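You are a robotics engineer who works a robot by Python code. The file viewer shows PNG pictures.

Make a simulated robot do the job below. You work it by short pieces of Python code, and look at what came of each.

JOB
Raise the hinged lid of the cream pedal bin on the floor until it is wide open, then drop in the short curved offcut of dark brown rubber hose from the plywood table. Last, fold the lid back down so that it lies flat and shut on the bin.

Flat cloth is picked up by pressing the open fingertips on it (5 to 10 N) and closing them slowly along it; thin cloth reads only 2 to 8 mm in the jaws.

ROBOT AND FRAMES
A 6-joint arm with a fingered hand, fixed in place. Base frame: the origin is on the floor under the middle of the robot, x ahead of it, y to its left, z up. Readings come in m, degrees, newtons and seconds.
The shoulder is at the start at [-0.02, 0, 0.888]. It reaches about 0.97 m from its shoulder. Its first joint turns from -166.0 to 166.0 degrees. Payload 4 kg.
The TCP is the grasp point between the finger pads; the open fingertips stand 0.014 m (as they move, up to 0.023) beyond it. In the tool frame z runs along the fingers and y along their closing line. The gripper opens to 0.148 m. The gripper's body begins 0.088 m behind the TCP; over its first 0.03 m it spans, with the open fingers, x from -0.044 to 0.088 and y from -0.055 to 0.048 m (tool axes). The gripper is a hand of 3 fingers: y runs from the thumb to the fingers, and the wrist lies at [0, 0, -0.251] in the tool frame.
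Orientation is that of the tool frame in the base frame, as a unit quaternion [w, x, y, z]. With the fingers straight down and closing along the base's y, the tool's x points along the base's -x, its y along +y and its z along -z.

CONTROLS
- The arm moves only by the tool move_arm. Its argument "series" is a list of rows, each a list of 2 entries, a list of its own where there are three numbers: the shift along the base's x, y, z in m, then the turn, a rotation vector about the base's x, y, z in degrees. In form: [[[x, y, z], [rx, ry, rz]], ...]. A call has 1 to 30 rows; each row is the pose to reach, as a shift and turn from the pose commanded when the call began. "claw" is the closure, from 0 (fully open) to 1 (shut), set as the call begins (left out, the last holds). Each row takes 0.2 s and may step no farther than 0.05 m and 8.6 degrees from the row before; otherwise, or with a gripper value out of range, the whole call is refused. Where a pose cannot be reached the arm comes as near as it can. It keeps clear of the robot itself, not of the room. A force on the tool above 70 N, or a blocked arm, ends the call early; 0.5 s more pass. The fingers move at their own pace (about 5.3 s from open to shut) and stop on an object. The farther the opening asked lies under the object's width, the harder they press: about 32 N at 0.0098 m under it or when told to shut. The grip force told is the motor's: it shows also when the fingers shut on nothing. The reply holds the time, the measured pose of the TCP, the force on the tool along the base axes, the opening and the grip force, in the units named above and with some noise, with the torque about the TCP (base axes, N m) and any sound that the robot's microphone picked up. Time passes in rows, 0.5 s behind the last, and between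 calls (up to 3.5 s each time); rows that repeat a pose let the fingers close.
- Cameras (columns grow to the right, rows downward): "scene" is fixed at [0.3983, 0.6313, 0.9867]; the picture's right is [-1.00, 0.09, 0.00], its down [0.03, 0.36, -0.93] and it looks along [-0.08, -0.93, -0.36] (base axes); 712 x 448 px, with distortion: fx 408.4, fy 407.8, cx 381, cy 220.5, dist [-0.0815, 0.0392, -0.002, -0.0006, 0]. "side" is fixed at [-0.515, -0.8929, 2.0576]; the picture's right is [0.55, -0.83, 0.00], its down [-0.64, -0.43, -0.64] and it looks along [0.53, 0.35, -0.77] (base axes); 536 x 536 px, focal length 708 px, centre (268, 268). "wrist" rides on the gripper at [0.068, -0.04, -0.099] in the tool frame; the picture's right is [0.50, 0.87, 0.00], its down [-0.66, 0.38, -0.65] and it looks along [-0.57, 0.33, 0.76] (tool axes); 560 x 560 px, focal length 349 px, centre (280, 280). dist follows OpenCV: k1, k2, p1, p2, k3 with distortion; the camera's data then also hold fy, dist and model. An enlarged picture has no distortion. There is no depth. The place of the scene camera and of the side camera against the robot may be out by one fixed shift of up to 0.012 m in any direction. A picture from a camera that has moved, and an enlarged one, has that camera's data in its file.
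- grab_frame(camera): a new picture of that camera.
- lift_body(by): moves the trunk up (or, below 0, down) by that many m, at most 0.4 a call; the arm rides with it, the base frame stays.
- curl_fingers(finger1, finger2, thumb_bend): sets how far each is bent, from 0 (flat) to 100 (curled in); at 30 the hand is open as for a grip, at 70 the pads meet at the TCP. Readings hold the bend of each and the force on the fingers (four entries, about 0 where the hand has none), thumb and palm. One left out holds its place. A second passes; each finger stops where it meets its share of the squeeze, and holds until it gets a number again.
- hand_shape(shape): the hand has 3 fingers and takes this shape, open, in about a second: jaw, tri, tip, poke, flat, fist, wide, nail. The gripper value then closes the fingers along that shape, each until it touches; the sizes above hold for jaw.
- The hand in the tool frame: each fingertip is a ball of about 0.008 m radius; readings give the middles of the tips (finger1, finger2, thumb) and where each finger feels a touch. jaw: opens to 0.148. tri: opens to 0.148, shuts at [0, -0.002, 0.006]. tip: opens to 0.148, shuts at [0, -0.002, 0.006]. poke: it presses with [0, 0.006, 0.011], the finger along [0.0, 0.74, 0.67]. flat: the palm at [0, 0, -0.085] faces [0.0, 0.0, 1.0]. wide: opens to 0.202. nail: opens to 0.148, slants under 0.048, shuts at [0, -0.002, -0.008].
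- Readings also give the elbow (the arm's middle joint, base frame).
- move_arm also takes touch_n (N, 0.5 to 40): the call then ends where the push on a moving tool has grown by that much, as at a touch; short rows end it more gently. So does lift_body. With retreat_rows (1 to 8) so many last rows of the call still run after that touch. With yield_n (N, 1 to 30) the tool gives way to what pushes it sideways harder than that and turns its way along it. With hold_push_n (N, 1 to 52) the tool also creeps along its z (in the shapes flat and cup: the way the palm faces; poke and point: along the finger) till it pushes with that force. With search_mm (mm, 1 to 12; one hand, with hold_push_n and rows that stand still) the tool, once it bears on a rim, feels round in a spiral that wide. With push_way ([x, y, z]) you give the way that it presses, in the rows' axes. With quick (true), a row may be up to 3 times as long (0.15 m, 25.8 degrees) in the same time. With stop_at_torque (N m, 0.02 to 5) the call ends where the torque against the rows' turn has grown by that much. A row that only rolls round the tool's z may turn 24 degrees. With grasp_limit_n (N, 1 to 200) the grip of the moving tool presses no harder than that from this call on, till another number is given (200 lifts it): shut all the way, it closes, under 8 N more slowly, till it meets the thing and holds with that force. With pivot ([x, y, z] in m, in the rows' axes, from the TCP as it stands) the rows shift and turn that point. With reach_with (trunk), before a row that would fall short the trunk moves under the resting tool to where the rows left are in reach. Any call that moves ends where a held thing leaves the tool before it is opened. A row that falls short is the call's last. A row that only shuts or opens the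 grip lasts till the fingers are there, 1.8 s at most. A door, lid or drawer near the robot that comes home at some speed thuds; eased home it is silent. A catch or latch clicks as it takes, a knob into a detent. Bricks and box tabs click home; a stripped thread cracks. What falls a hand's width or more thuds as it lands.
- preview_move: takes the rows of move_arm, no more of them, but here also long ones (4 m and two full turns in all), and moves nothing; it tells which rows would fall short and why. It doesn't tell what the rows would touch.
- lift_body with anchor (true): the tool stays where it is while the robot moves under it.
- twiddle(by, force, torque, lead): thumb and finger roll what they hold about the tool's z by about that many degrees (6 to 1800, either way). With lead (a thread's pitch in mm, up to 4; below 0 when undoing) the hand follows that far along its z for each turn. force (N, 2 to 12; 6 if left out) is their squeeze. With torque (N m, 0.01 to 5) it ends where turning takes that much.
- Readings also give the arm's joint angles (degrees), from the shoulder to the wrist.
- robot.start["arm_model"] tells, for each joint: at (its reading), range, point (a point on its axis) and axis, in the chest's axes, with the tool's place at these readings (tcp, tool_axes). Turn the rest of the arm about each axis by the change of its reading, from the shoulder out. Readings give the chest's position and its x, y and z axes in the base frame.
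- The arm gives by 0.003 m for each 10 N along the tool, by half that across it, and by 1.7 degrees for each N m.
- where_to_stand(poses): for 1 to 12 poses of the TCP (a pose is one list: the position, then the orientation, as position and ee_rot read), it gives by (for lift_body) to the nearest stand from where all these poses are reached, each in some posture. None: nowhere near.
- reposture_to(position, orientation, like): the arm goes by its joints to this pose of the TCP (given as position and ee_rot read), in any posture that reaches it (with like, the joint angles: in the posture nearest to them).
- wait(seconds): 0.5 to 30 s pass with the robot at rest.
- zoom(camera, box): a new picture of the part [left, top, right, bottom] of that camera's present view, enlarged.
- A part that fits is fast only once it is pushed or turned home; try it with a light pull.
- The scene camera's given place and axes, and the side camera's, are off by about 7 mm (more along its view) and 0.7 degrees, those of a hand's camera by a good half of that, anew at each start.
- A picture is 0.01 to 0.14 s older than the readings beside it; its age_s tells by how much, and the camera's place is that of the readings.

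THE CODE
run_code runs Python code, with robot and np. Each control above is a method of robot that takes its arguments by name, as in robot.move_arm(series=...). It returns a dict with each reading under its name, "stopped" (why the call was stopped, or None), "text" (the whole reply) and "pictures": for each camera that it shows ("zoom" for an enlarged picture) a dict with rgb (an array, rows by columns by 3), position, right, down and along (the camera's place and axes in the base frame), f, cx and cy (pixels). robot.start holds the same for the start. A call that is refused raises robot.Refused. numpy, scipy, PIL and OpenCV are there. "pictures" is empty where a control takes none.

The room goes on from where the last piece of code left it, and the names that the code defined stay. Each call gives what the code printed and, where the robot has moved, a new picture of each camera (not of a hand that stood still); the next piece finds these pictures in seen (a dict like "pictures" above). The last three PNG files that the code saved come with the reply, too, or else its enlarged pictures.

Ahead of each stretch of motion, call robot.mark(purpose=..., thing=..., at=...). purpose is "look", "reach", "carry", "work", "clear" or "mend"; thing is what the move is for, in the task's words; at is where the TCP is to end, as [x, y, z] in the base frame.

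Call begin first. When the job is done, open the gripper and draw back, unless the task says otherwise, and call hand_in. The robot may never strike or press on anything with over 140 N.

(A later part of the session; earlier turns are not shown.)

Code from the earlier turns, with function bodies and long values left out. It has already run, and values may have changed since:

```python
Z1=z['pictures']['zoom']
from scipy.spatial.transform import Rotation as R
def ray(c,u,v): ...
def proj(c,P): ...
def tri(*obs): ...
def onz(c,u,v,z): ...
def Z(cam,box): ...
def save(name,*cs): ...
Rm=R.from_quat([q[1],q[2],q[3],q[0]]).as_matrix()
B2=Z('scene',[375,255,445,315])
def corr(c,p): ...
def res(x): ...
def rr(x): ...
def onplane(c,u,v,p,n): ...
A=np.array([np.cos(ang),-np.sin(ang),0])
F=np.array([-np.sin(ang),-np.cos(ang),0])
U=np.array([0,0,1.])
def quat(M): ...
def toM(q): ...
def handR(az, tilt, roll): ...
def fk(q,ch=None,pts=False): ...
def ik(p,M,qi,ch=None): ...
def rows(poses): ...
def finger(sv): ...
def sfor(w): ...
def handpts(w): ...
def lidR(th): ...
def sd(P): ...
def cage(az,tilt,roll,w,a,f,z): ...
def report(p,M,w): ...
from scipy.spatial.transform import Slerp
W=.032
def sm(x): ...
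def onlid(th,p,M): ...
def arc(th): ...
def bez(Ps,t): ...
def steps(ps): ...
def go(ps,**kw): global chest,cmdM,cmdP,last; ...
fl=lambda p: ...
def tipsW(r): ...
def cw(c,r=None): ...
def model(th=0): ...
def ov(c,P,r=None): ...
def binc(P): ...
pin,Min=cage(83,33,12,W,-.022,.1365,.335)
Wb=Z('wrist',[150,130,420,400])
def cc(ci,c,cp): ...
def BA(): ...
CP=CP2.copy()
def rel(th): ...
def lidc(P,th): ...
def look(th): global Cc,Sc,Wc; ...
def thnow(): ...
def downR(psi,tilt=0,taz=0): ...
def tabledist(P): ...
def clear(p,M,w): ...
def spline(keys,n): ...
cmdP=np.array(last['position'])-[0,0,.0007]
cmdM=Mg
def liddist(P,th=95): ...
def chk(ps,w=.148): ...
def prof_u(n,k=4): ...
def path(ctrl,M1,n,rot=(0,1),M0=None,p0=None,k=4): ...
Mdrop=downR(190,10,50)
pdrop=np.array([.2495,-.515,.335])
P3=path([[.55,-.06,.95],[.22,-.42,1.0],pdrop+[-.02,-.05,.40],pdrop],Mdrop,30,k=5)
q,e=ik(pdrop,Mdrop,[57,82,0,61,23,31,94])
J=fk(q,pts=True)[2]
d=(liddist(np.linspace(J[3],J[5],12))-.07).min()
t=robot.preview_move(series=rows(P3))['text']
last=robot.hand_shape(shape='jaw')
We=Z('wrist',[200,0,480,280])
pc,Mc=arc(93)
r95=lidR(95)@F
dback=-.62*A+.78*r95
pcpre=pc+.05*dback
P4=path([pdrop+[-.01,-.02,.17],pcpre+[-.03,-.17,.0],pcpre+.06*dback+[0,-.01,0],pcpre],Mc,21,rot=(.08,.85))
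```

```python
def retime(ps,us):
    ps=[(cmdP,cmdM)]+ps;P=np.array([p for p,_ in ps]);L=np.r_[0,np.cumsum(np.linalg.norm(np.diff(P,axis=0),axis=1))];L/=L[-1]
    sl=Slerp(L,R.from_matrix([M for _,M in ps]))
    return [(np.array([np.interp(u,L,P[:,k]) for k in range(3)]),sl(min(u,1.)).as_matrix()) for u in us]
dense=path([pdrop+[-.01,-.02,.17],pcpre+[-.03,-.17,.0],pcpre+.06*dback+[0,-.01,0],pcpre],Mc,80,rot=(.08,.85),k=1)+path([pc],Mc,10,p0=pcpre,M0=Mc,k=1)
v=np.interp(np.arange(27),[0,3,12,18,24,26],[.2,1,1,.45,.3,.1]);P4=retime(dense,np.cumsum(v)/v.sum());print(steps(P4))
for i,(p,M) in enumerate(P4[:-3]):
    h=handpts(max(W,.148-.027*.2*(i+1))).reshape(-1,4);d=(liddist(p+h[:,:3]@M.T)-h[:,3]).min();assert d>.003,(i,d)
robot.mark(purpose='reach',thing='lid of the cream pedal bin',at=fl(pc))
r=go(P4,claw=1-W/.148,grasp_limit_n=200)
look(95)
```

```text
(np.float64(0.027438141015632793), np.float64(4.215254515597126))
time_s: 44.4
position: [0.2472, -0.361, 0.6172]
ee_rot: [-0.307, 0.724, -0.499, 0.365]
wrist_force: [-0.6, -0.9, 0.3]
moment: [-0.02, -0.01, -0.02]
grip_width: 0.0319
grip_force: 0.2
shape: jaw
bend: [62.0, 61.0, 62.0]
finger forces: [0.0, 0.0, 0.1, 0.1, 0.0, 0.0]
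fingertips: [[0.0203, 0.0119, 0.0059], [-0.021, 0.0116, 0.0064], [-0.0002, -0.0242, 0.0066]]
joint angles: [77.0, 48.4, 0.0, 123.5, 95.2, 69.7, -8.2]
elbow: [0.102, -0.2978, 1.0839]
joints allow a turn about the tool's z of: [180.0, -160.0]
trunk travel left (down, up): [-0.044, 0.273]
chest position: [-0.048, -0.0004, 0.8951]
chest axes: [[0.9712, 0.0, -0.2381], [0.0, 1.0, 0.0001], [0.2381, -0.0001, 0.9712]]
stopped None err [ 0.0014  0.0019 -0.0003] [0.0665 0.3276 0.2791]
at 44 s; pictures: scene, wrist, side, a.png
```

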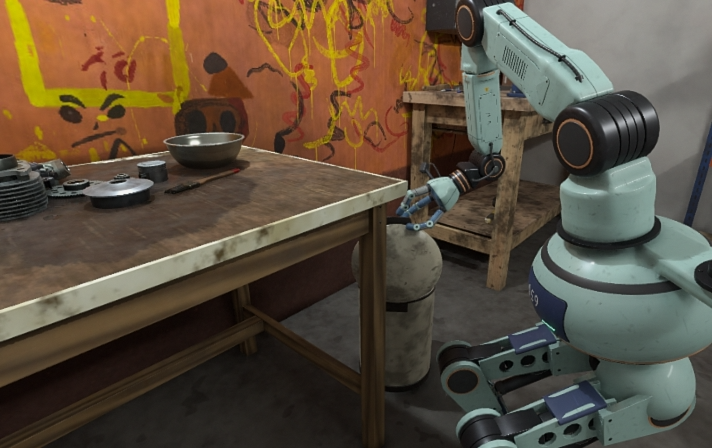

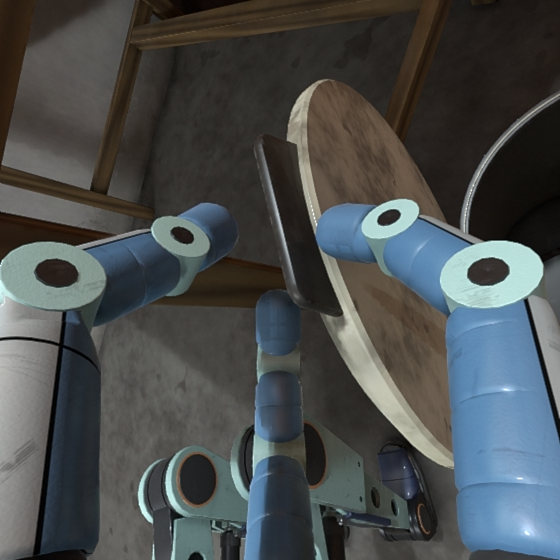

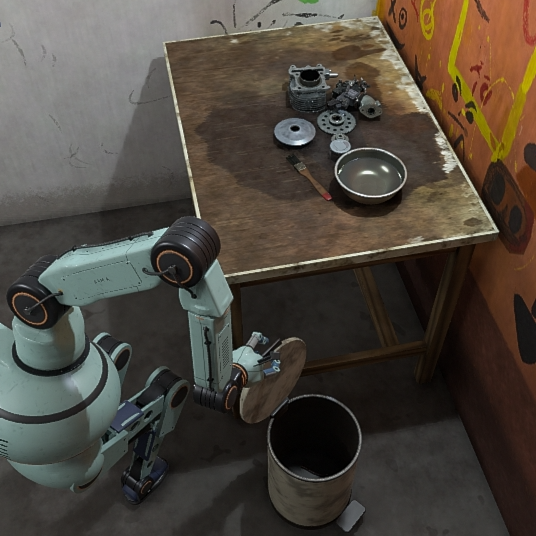

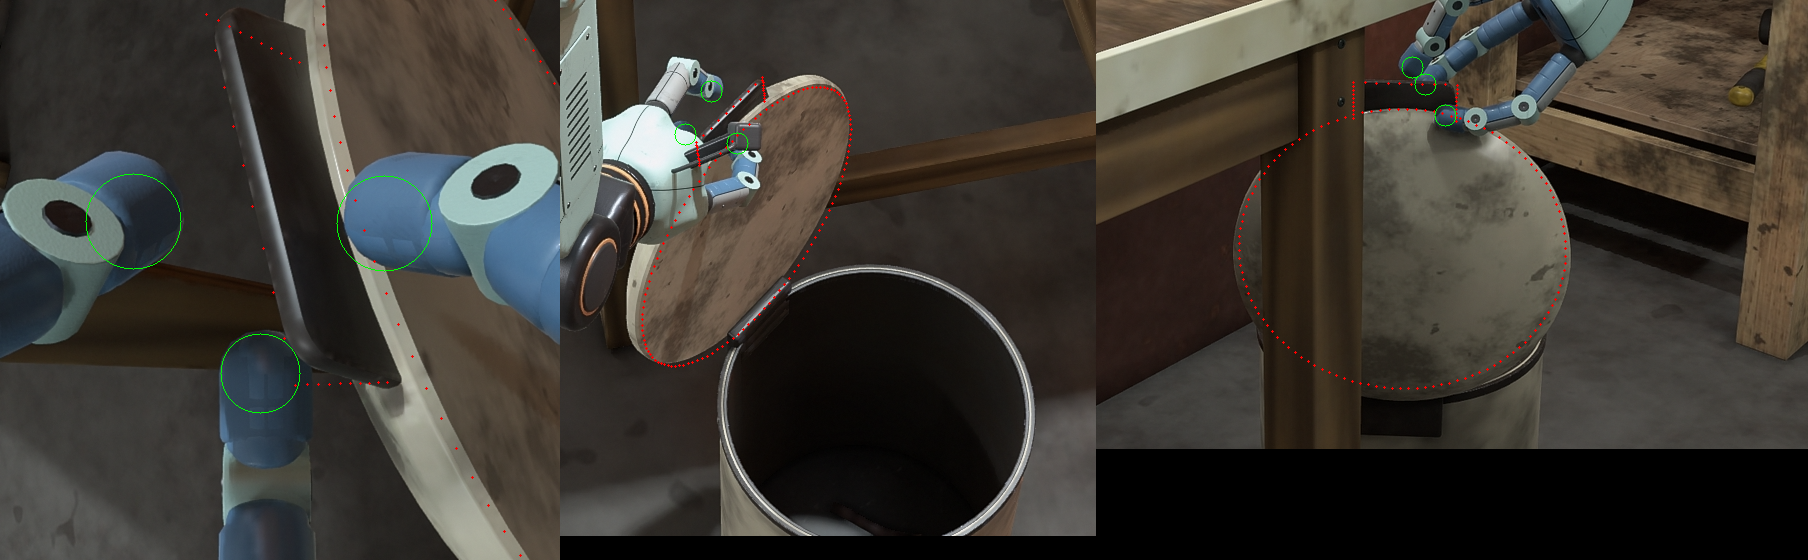

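```python
v=np.interp(np.arange(29),[0,3,7,22,28],[.15,.45,1,1,.2]);ths=93-(93-4)*np.cumsum(v)/v.sum()
ps=[arc(t) for t in ths];print(steps(ps));assert steps(ps)[1]<8.4
t=robot.preview_move(series=rows(ps))['text'];assert t.startswith('every'),t
robot.mark(purpose='work',thing='lid of the cream pedal bin',at=fl(pin))
r=go(ps)
Wb2=Z('wrist',[150,130,420,400]);Sb2=Z('side',[250,380,400,530])
save('a.png',ov(cw(Wb2),model(4)),ov(corr(Sb2,CP[0]),model(4)))
```

```text
(np.float64(0.018071584612913832), np.float64(4.738832695221368))
time_s: 50.5
position: [0.2121, -0.6504, 0.3874]
ee_rot: [0.472, -0.062, 0.865, -0.158]
wrist_force: [-0.5, 0.5, -1.4]
moment: [0.02, 0.04, 0.03]
grip_width: 0.0315
grip_force: 0.1
shape: jaw
bend: [61.0, 61.0, 62.0]
finger forces: [0.9, 0.0, 0.1, 0.1, 0.0, 0.0]
fingertips: [[0.0215, 0.0117, 0.0068], [-0.021, 0.0116, 0.0064], [-0.0002, -0.0242, 0.0066]]
touch: [[0.015, 0.0093, 0.0023], -, -]
joint angles: [79.5, 101.4, 0.0, 39.9, 97.6, 62.2, 111.4]
elbow: [0.0223, -0.3545, 0.7647]
joints allow a turn about the tool's z of: [60.0, -280.0]
trunk travel left (down, up): [-0.044, 0.273]
chest position: [-0.0481, -0.0005, 0.8951]
chest axes: [[0.9713, 0.0, -0.238], [0.0, 1.0, 0.0001], [0.238, -0.0001, 0.9713]]
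stopped None err [0.0007 0.0008 0.0002] [ 0.0023 -0.3248  0.6012]
at 51 s; pictures: scene, wrist, side, a.png
```

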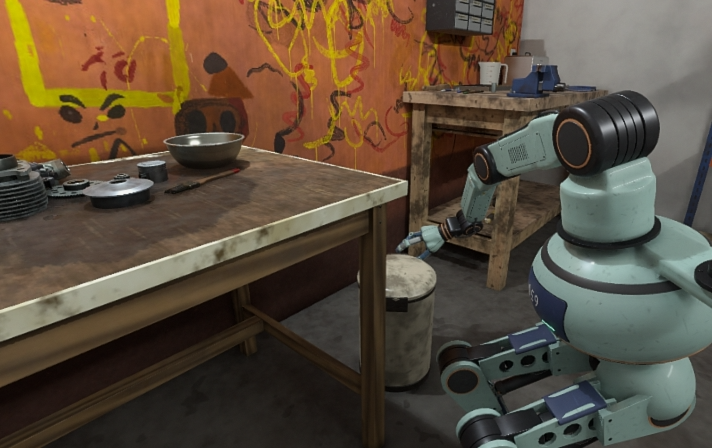

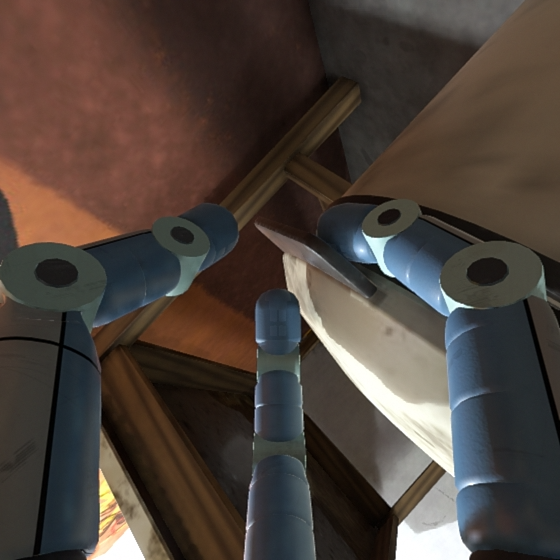

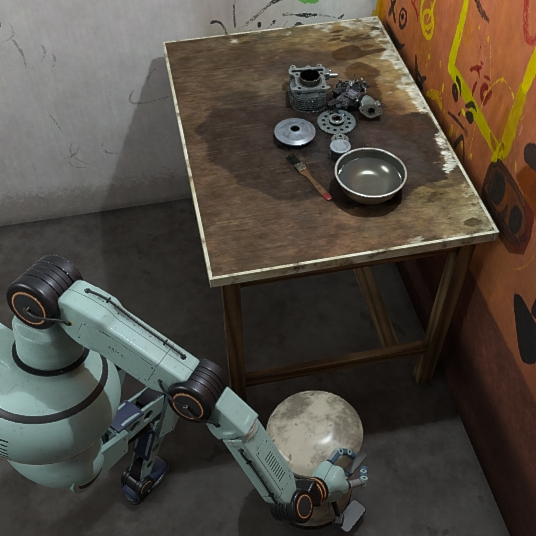

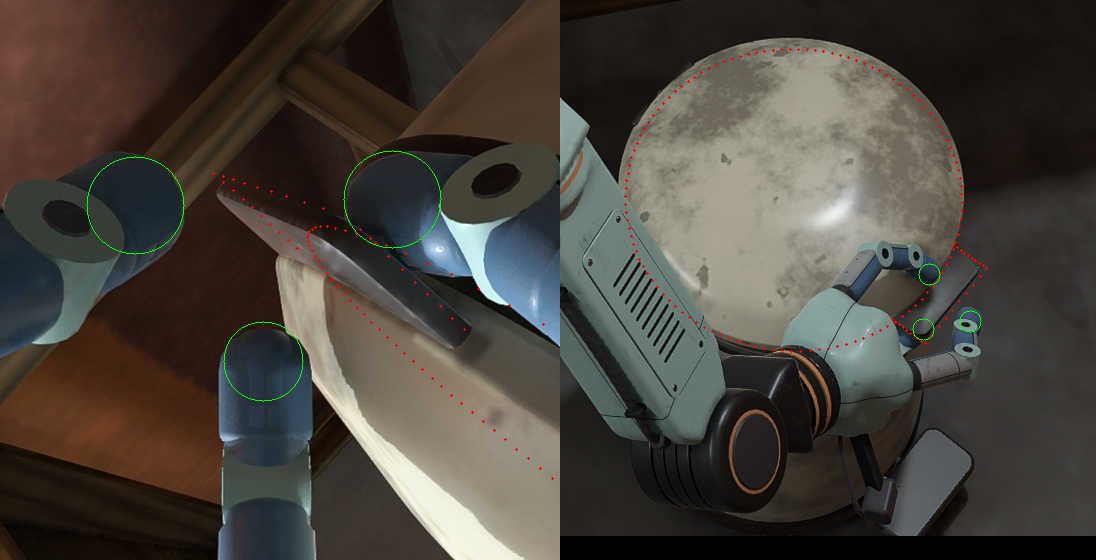

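```python
r=go(path([pin],Min,7,k=2))
Wb2=Z('wrist',[150,130,420,400]);B3=Z('scene',[375,255,445,315])
save('a.png',Wb,Wb2);save('b.png',B2,B3)
```

```text
time_s: 52.2
position: [0.2104, -0.6516, 0.3619]
ee_rot: [0.46, -0.03, 0.878, -0.13]
wrist_force: [0.3, -1.0, 0.4]
moment: [0.03, -0.02, 0.0]
grip_width: 0.0311
grip_force: 0.0
shape: jaw
bend: [62.0, 61.0, 62.0]
finger forces: [0.0, 0.0, 0.0, 0.0, 0.0, 0.0]
fingertips: [[0.0197, 0.0114, 0.006], [-0.021, 0.0116, 0.0064], [-0.0002, -0.0242, 0.0066]]
joint angles: [78.9, 107.8, 0.0, 28.0, 92.5, 59.9, 123.3]
elbow: [0.0118, -0.3389, 0.727]
joints allow a turn about the tool's z of: [50.0, -290.0]
trunk travel left (down, up): [-0.044, 0.273]
chest position: [-0.0482, -0.0005, 0.8951]
chest axes: [[0.9713, 0.0, -0.2379], [0.0, 1.0, 0.0001], [0.2379, -0.0001, 0.9713]]
stopped None err [-0.0009  0.002  -0.0013] [ 0.1889 -0.1538  0.4331]
at 52 s; pictures: scene, wrist, side, a.png, b.png
```

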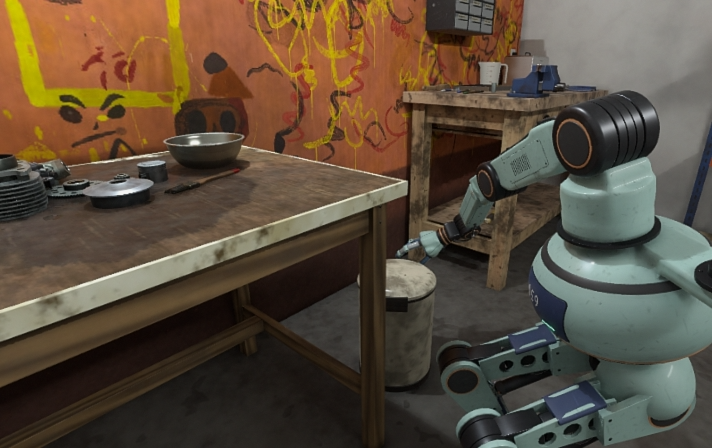

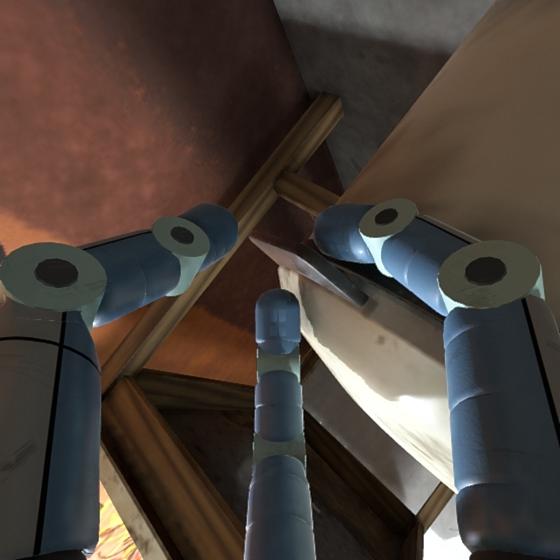

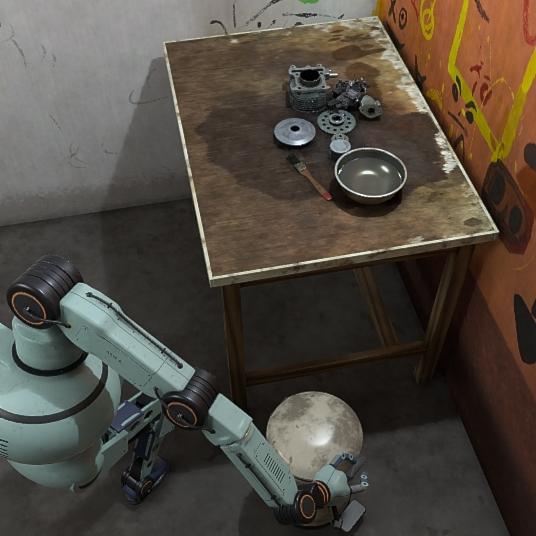

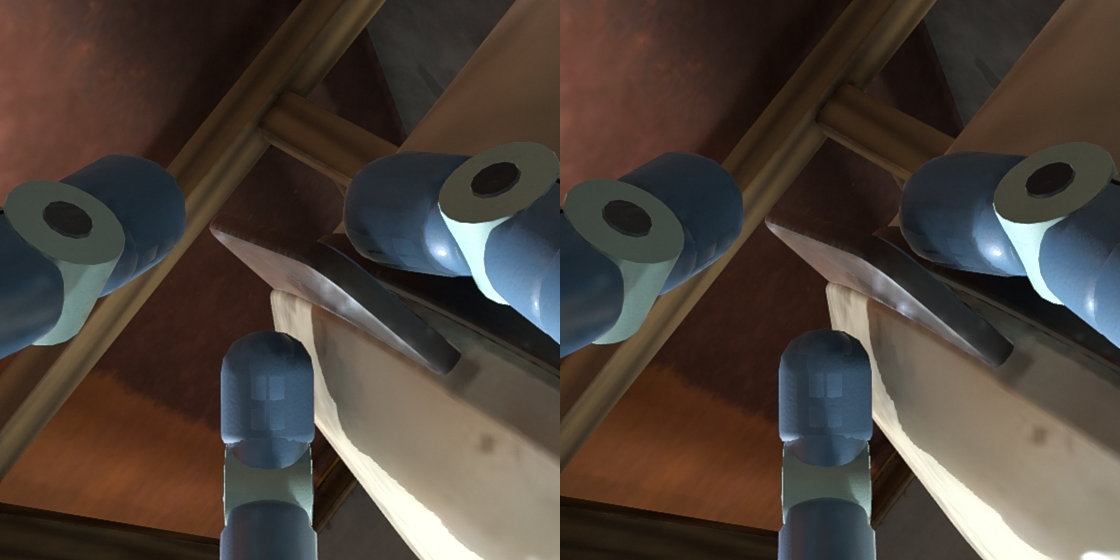

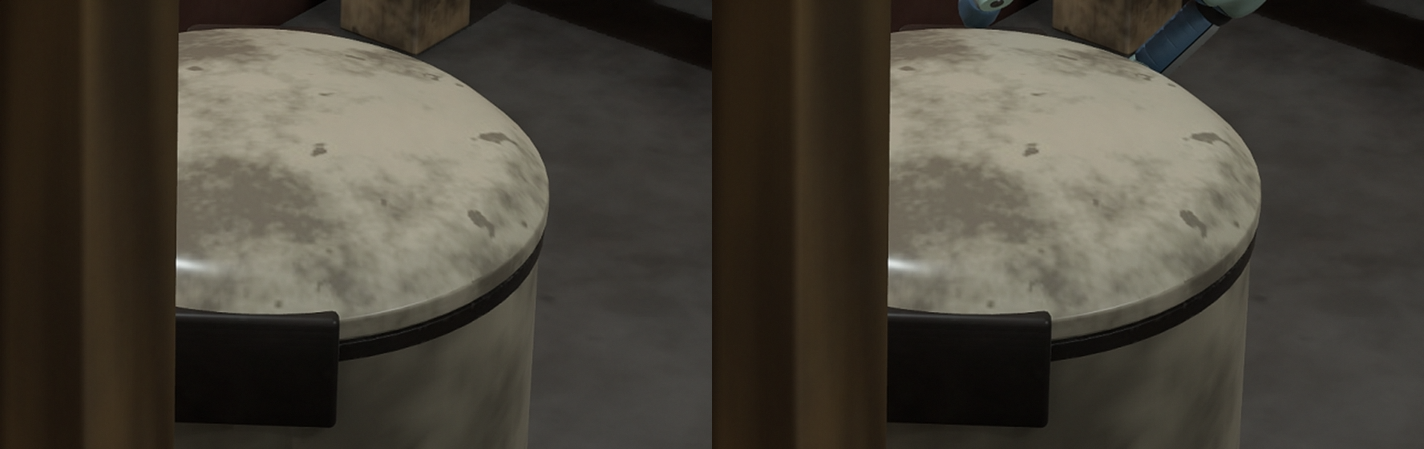

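```python
pend=np.array([.06,-.60,.58]);Mend=Slerp([0,1],R.from_matrix([Min,Rm]))(.35).as_matrix()
P5=path([pin-.13*A+.02*F+.0*U,pin-.15*A+.01*F+.08*U,pend],Mend,20,rot=(.25,1))
print(steps(P5));m=1
for i,(p,M) in enumerate(P5):
    h=handpts(min(.148,W+.028*.2*(i+1))).reshape(-1,4);b,t=sd(p+h[:,:3]@M.T);d=(np.minimum(b,t)-h[:,3]).min();m=min(m,d);print(round(d,4),end=' ')
t=robot.preview_move(series=rows(P5))['text'];print(t)
assert m>.002 and t.startswith('every')
robot.mark(purpose='clear',thing='lid of the cream pedal bin',at=fl(pend))
r=go(P5,claw=0)
E1z=Z('side',[240,380,390,530]);B3=Z('scene',[375,255,445,315])
save('a.png',Z1,E1z);save('b.png',B2,B3)
```

```text
(np.float64(0.019172081023119306), np.float64(1.6217875204351924))
0.003 0.0036 0.0058 0.011 0.019 0.0294 0.0411 0.0544 0.0689 0.0843 0.0998 0.1112 0.1235 0.1366 0.1502 0.1639 0.1773 0.1877 0.1947 0.1981 every row is in reach
fingertips at the last pose, as now bent (base frame): [[0.048, -0.592, 0.562], [0.081, -0.587, 0.585], [0.063, -0.624, 0.58]]
time_s: 56.6
position: [0.0602, -0.6003, 0.5802]
ee_rot: [0.305, -0.019, 0.948, -0.087]
wrist_force: [0.7, 0.1, 0.0]
moment: [0.01, 0.0, 0.0]
grip_width: 0.1464
grip_force: 0.1
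shape: jaw
bend: [30.0, 30.0, 31.0]
finger forces: [0.1, 0.0, 0.1, 0.0, 0.0, 0.0]
fingertips: [[0.0713, 0.0408, 0.0062], [-0.0705, 0.0412, 0.0061], [0.0004, -0.0821, 0.0049]]
joint angles: [94.0, 60.6, 0.0, 86.7, 71.3, 53.8, 118.9]
elbow: [-0.0052, -0.3452, 1.0382]
joints allow a turn about the tool's z of: [50.0, -290.0]
trunk travel left (down, up): [-0.044, 0.273]
chest position: [-0.0481, -0.0003, 0.8951]
chest axes: [[0.9712, 0.0, -0.2381], [0.0, 1.0, -0.0001], [0.2381, 0.0001, 0.9712]]
stopped None err [ 0.0002 -0.0003  0.0002] [0.157  0.064  0.1195]
at 57 s; pictures: scene, wrist, side, a.png, b.png
```

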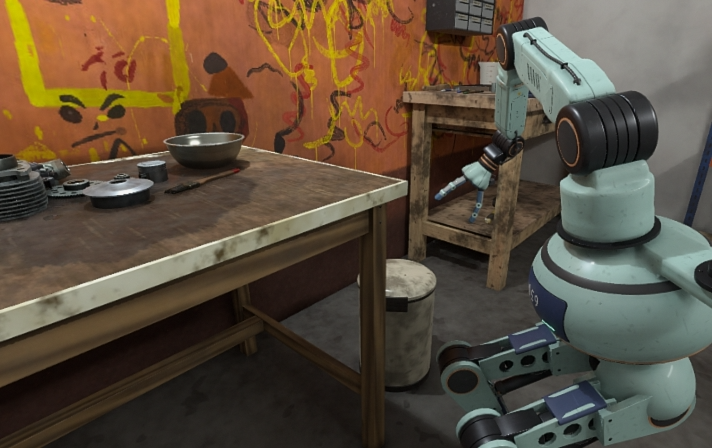

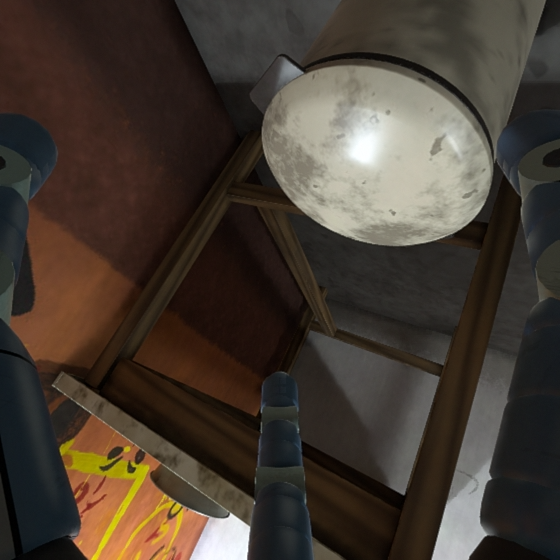

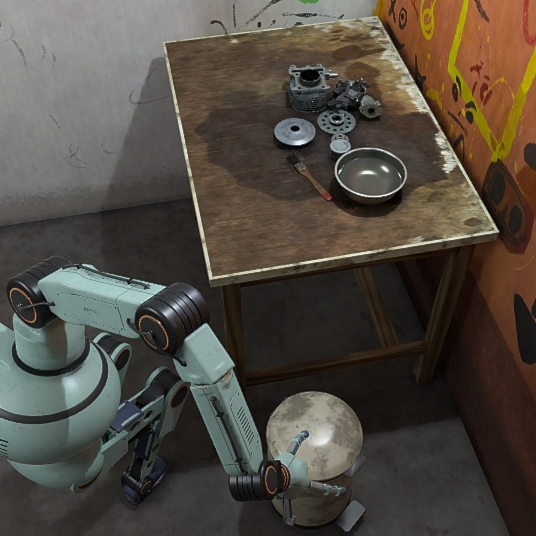

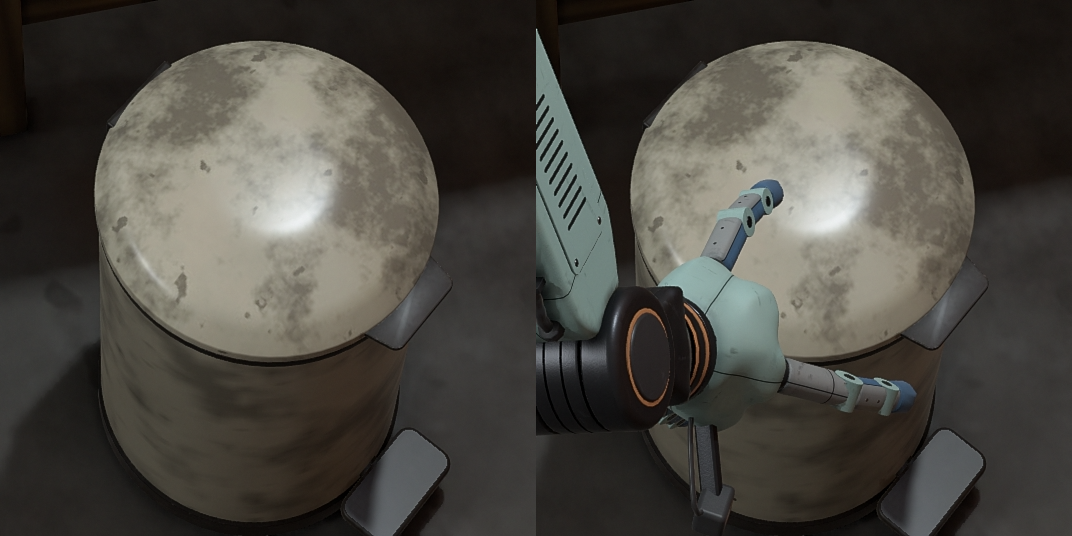

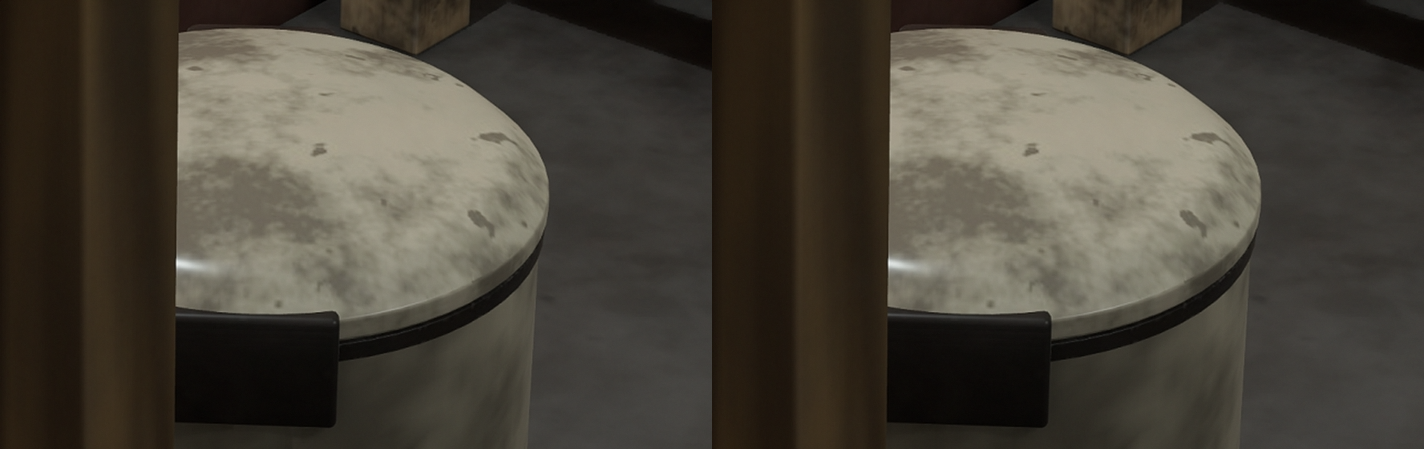

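Request:
hand_in()

```text
Handed in.
```

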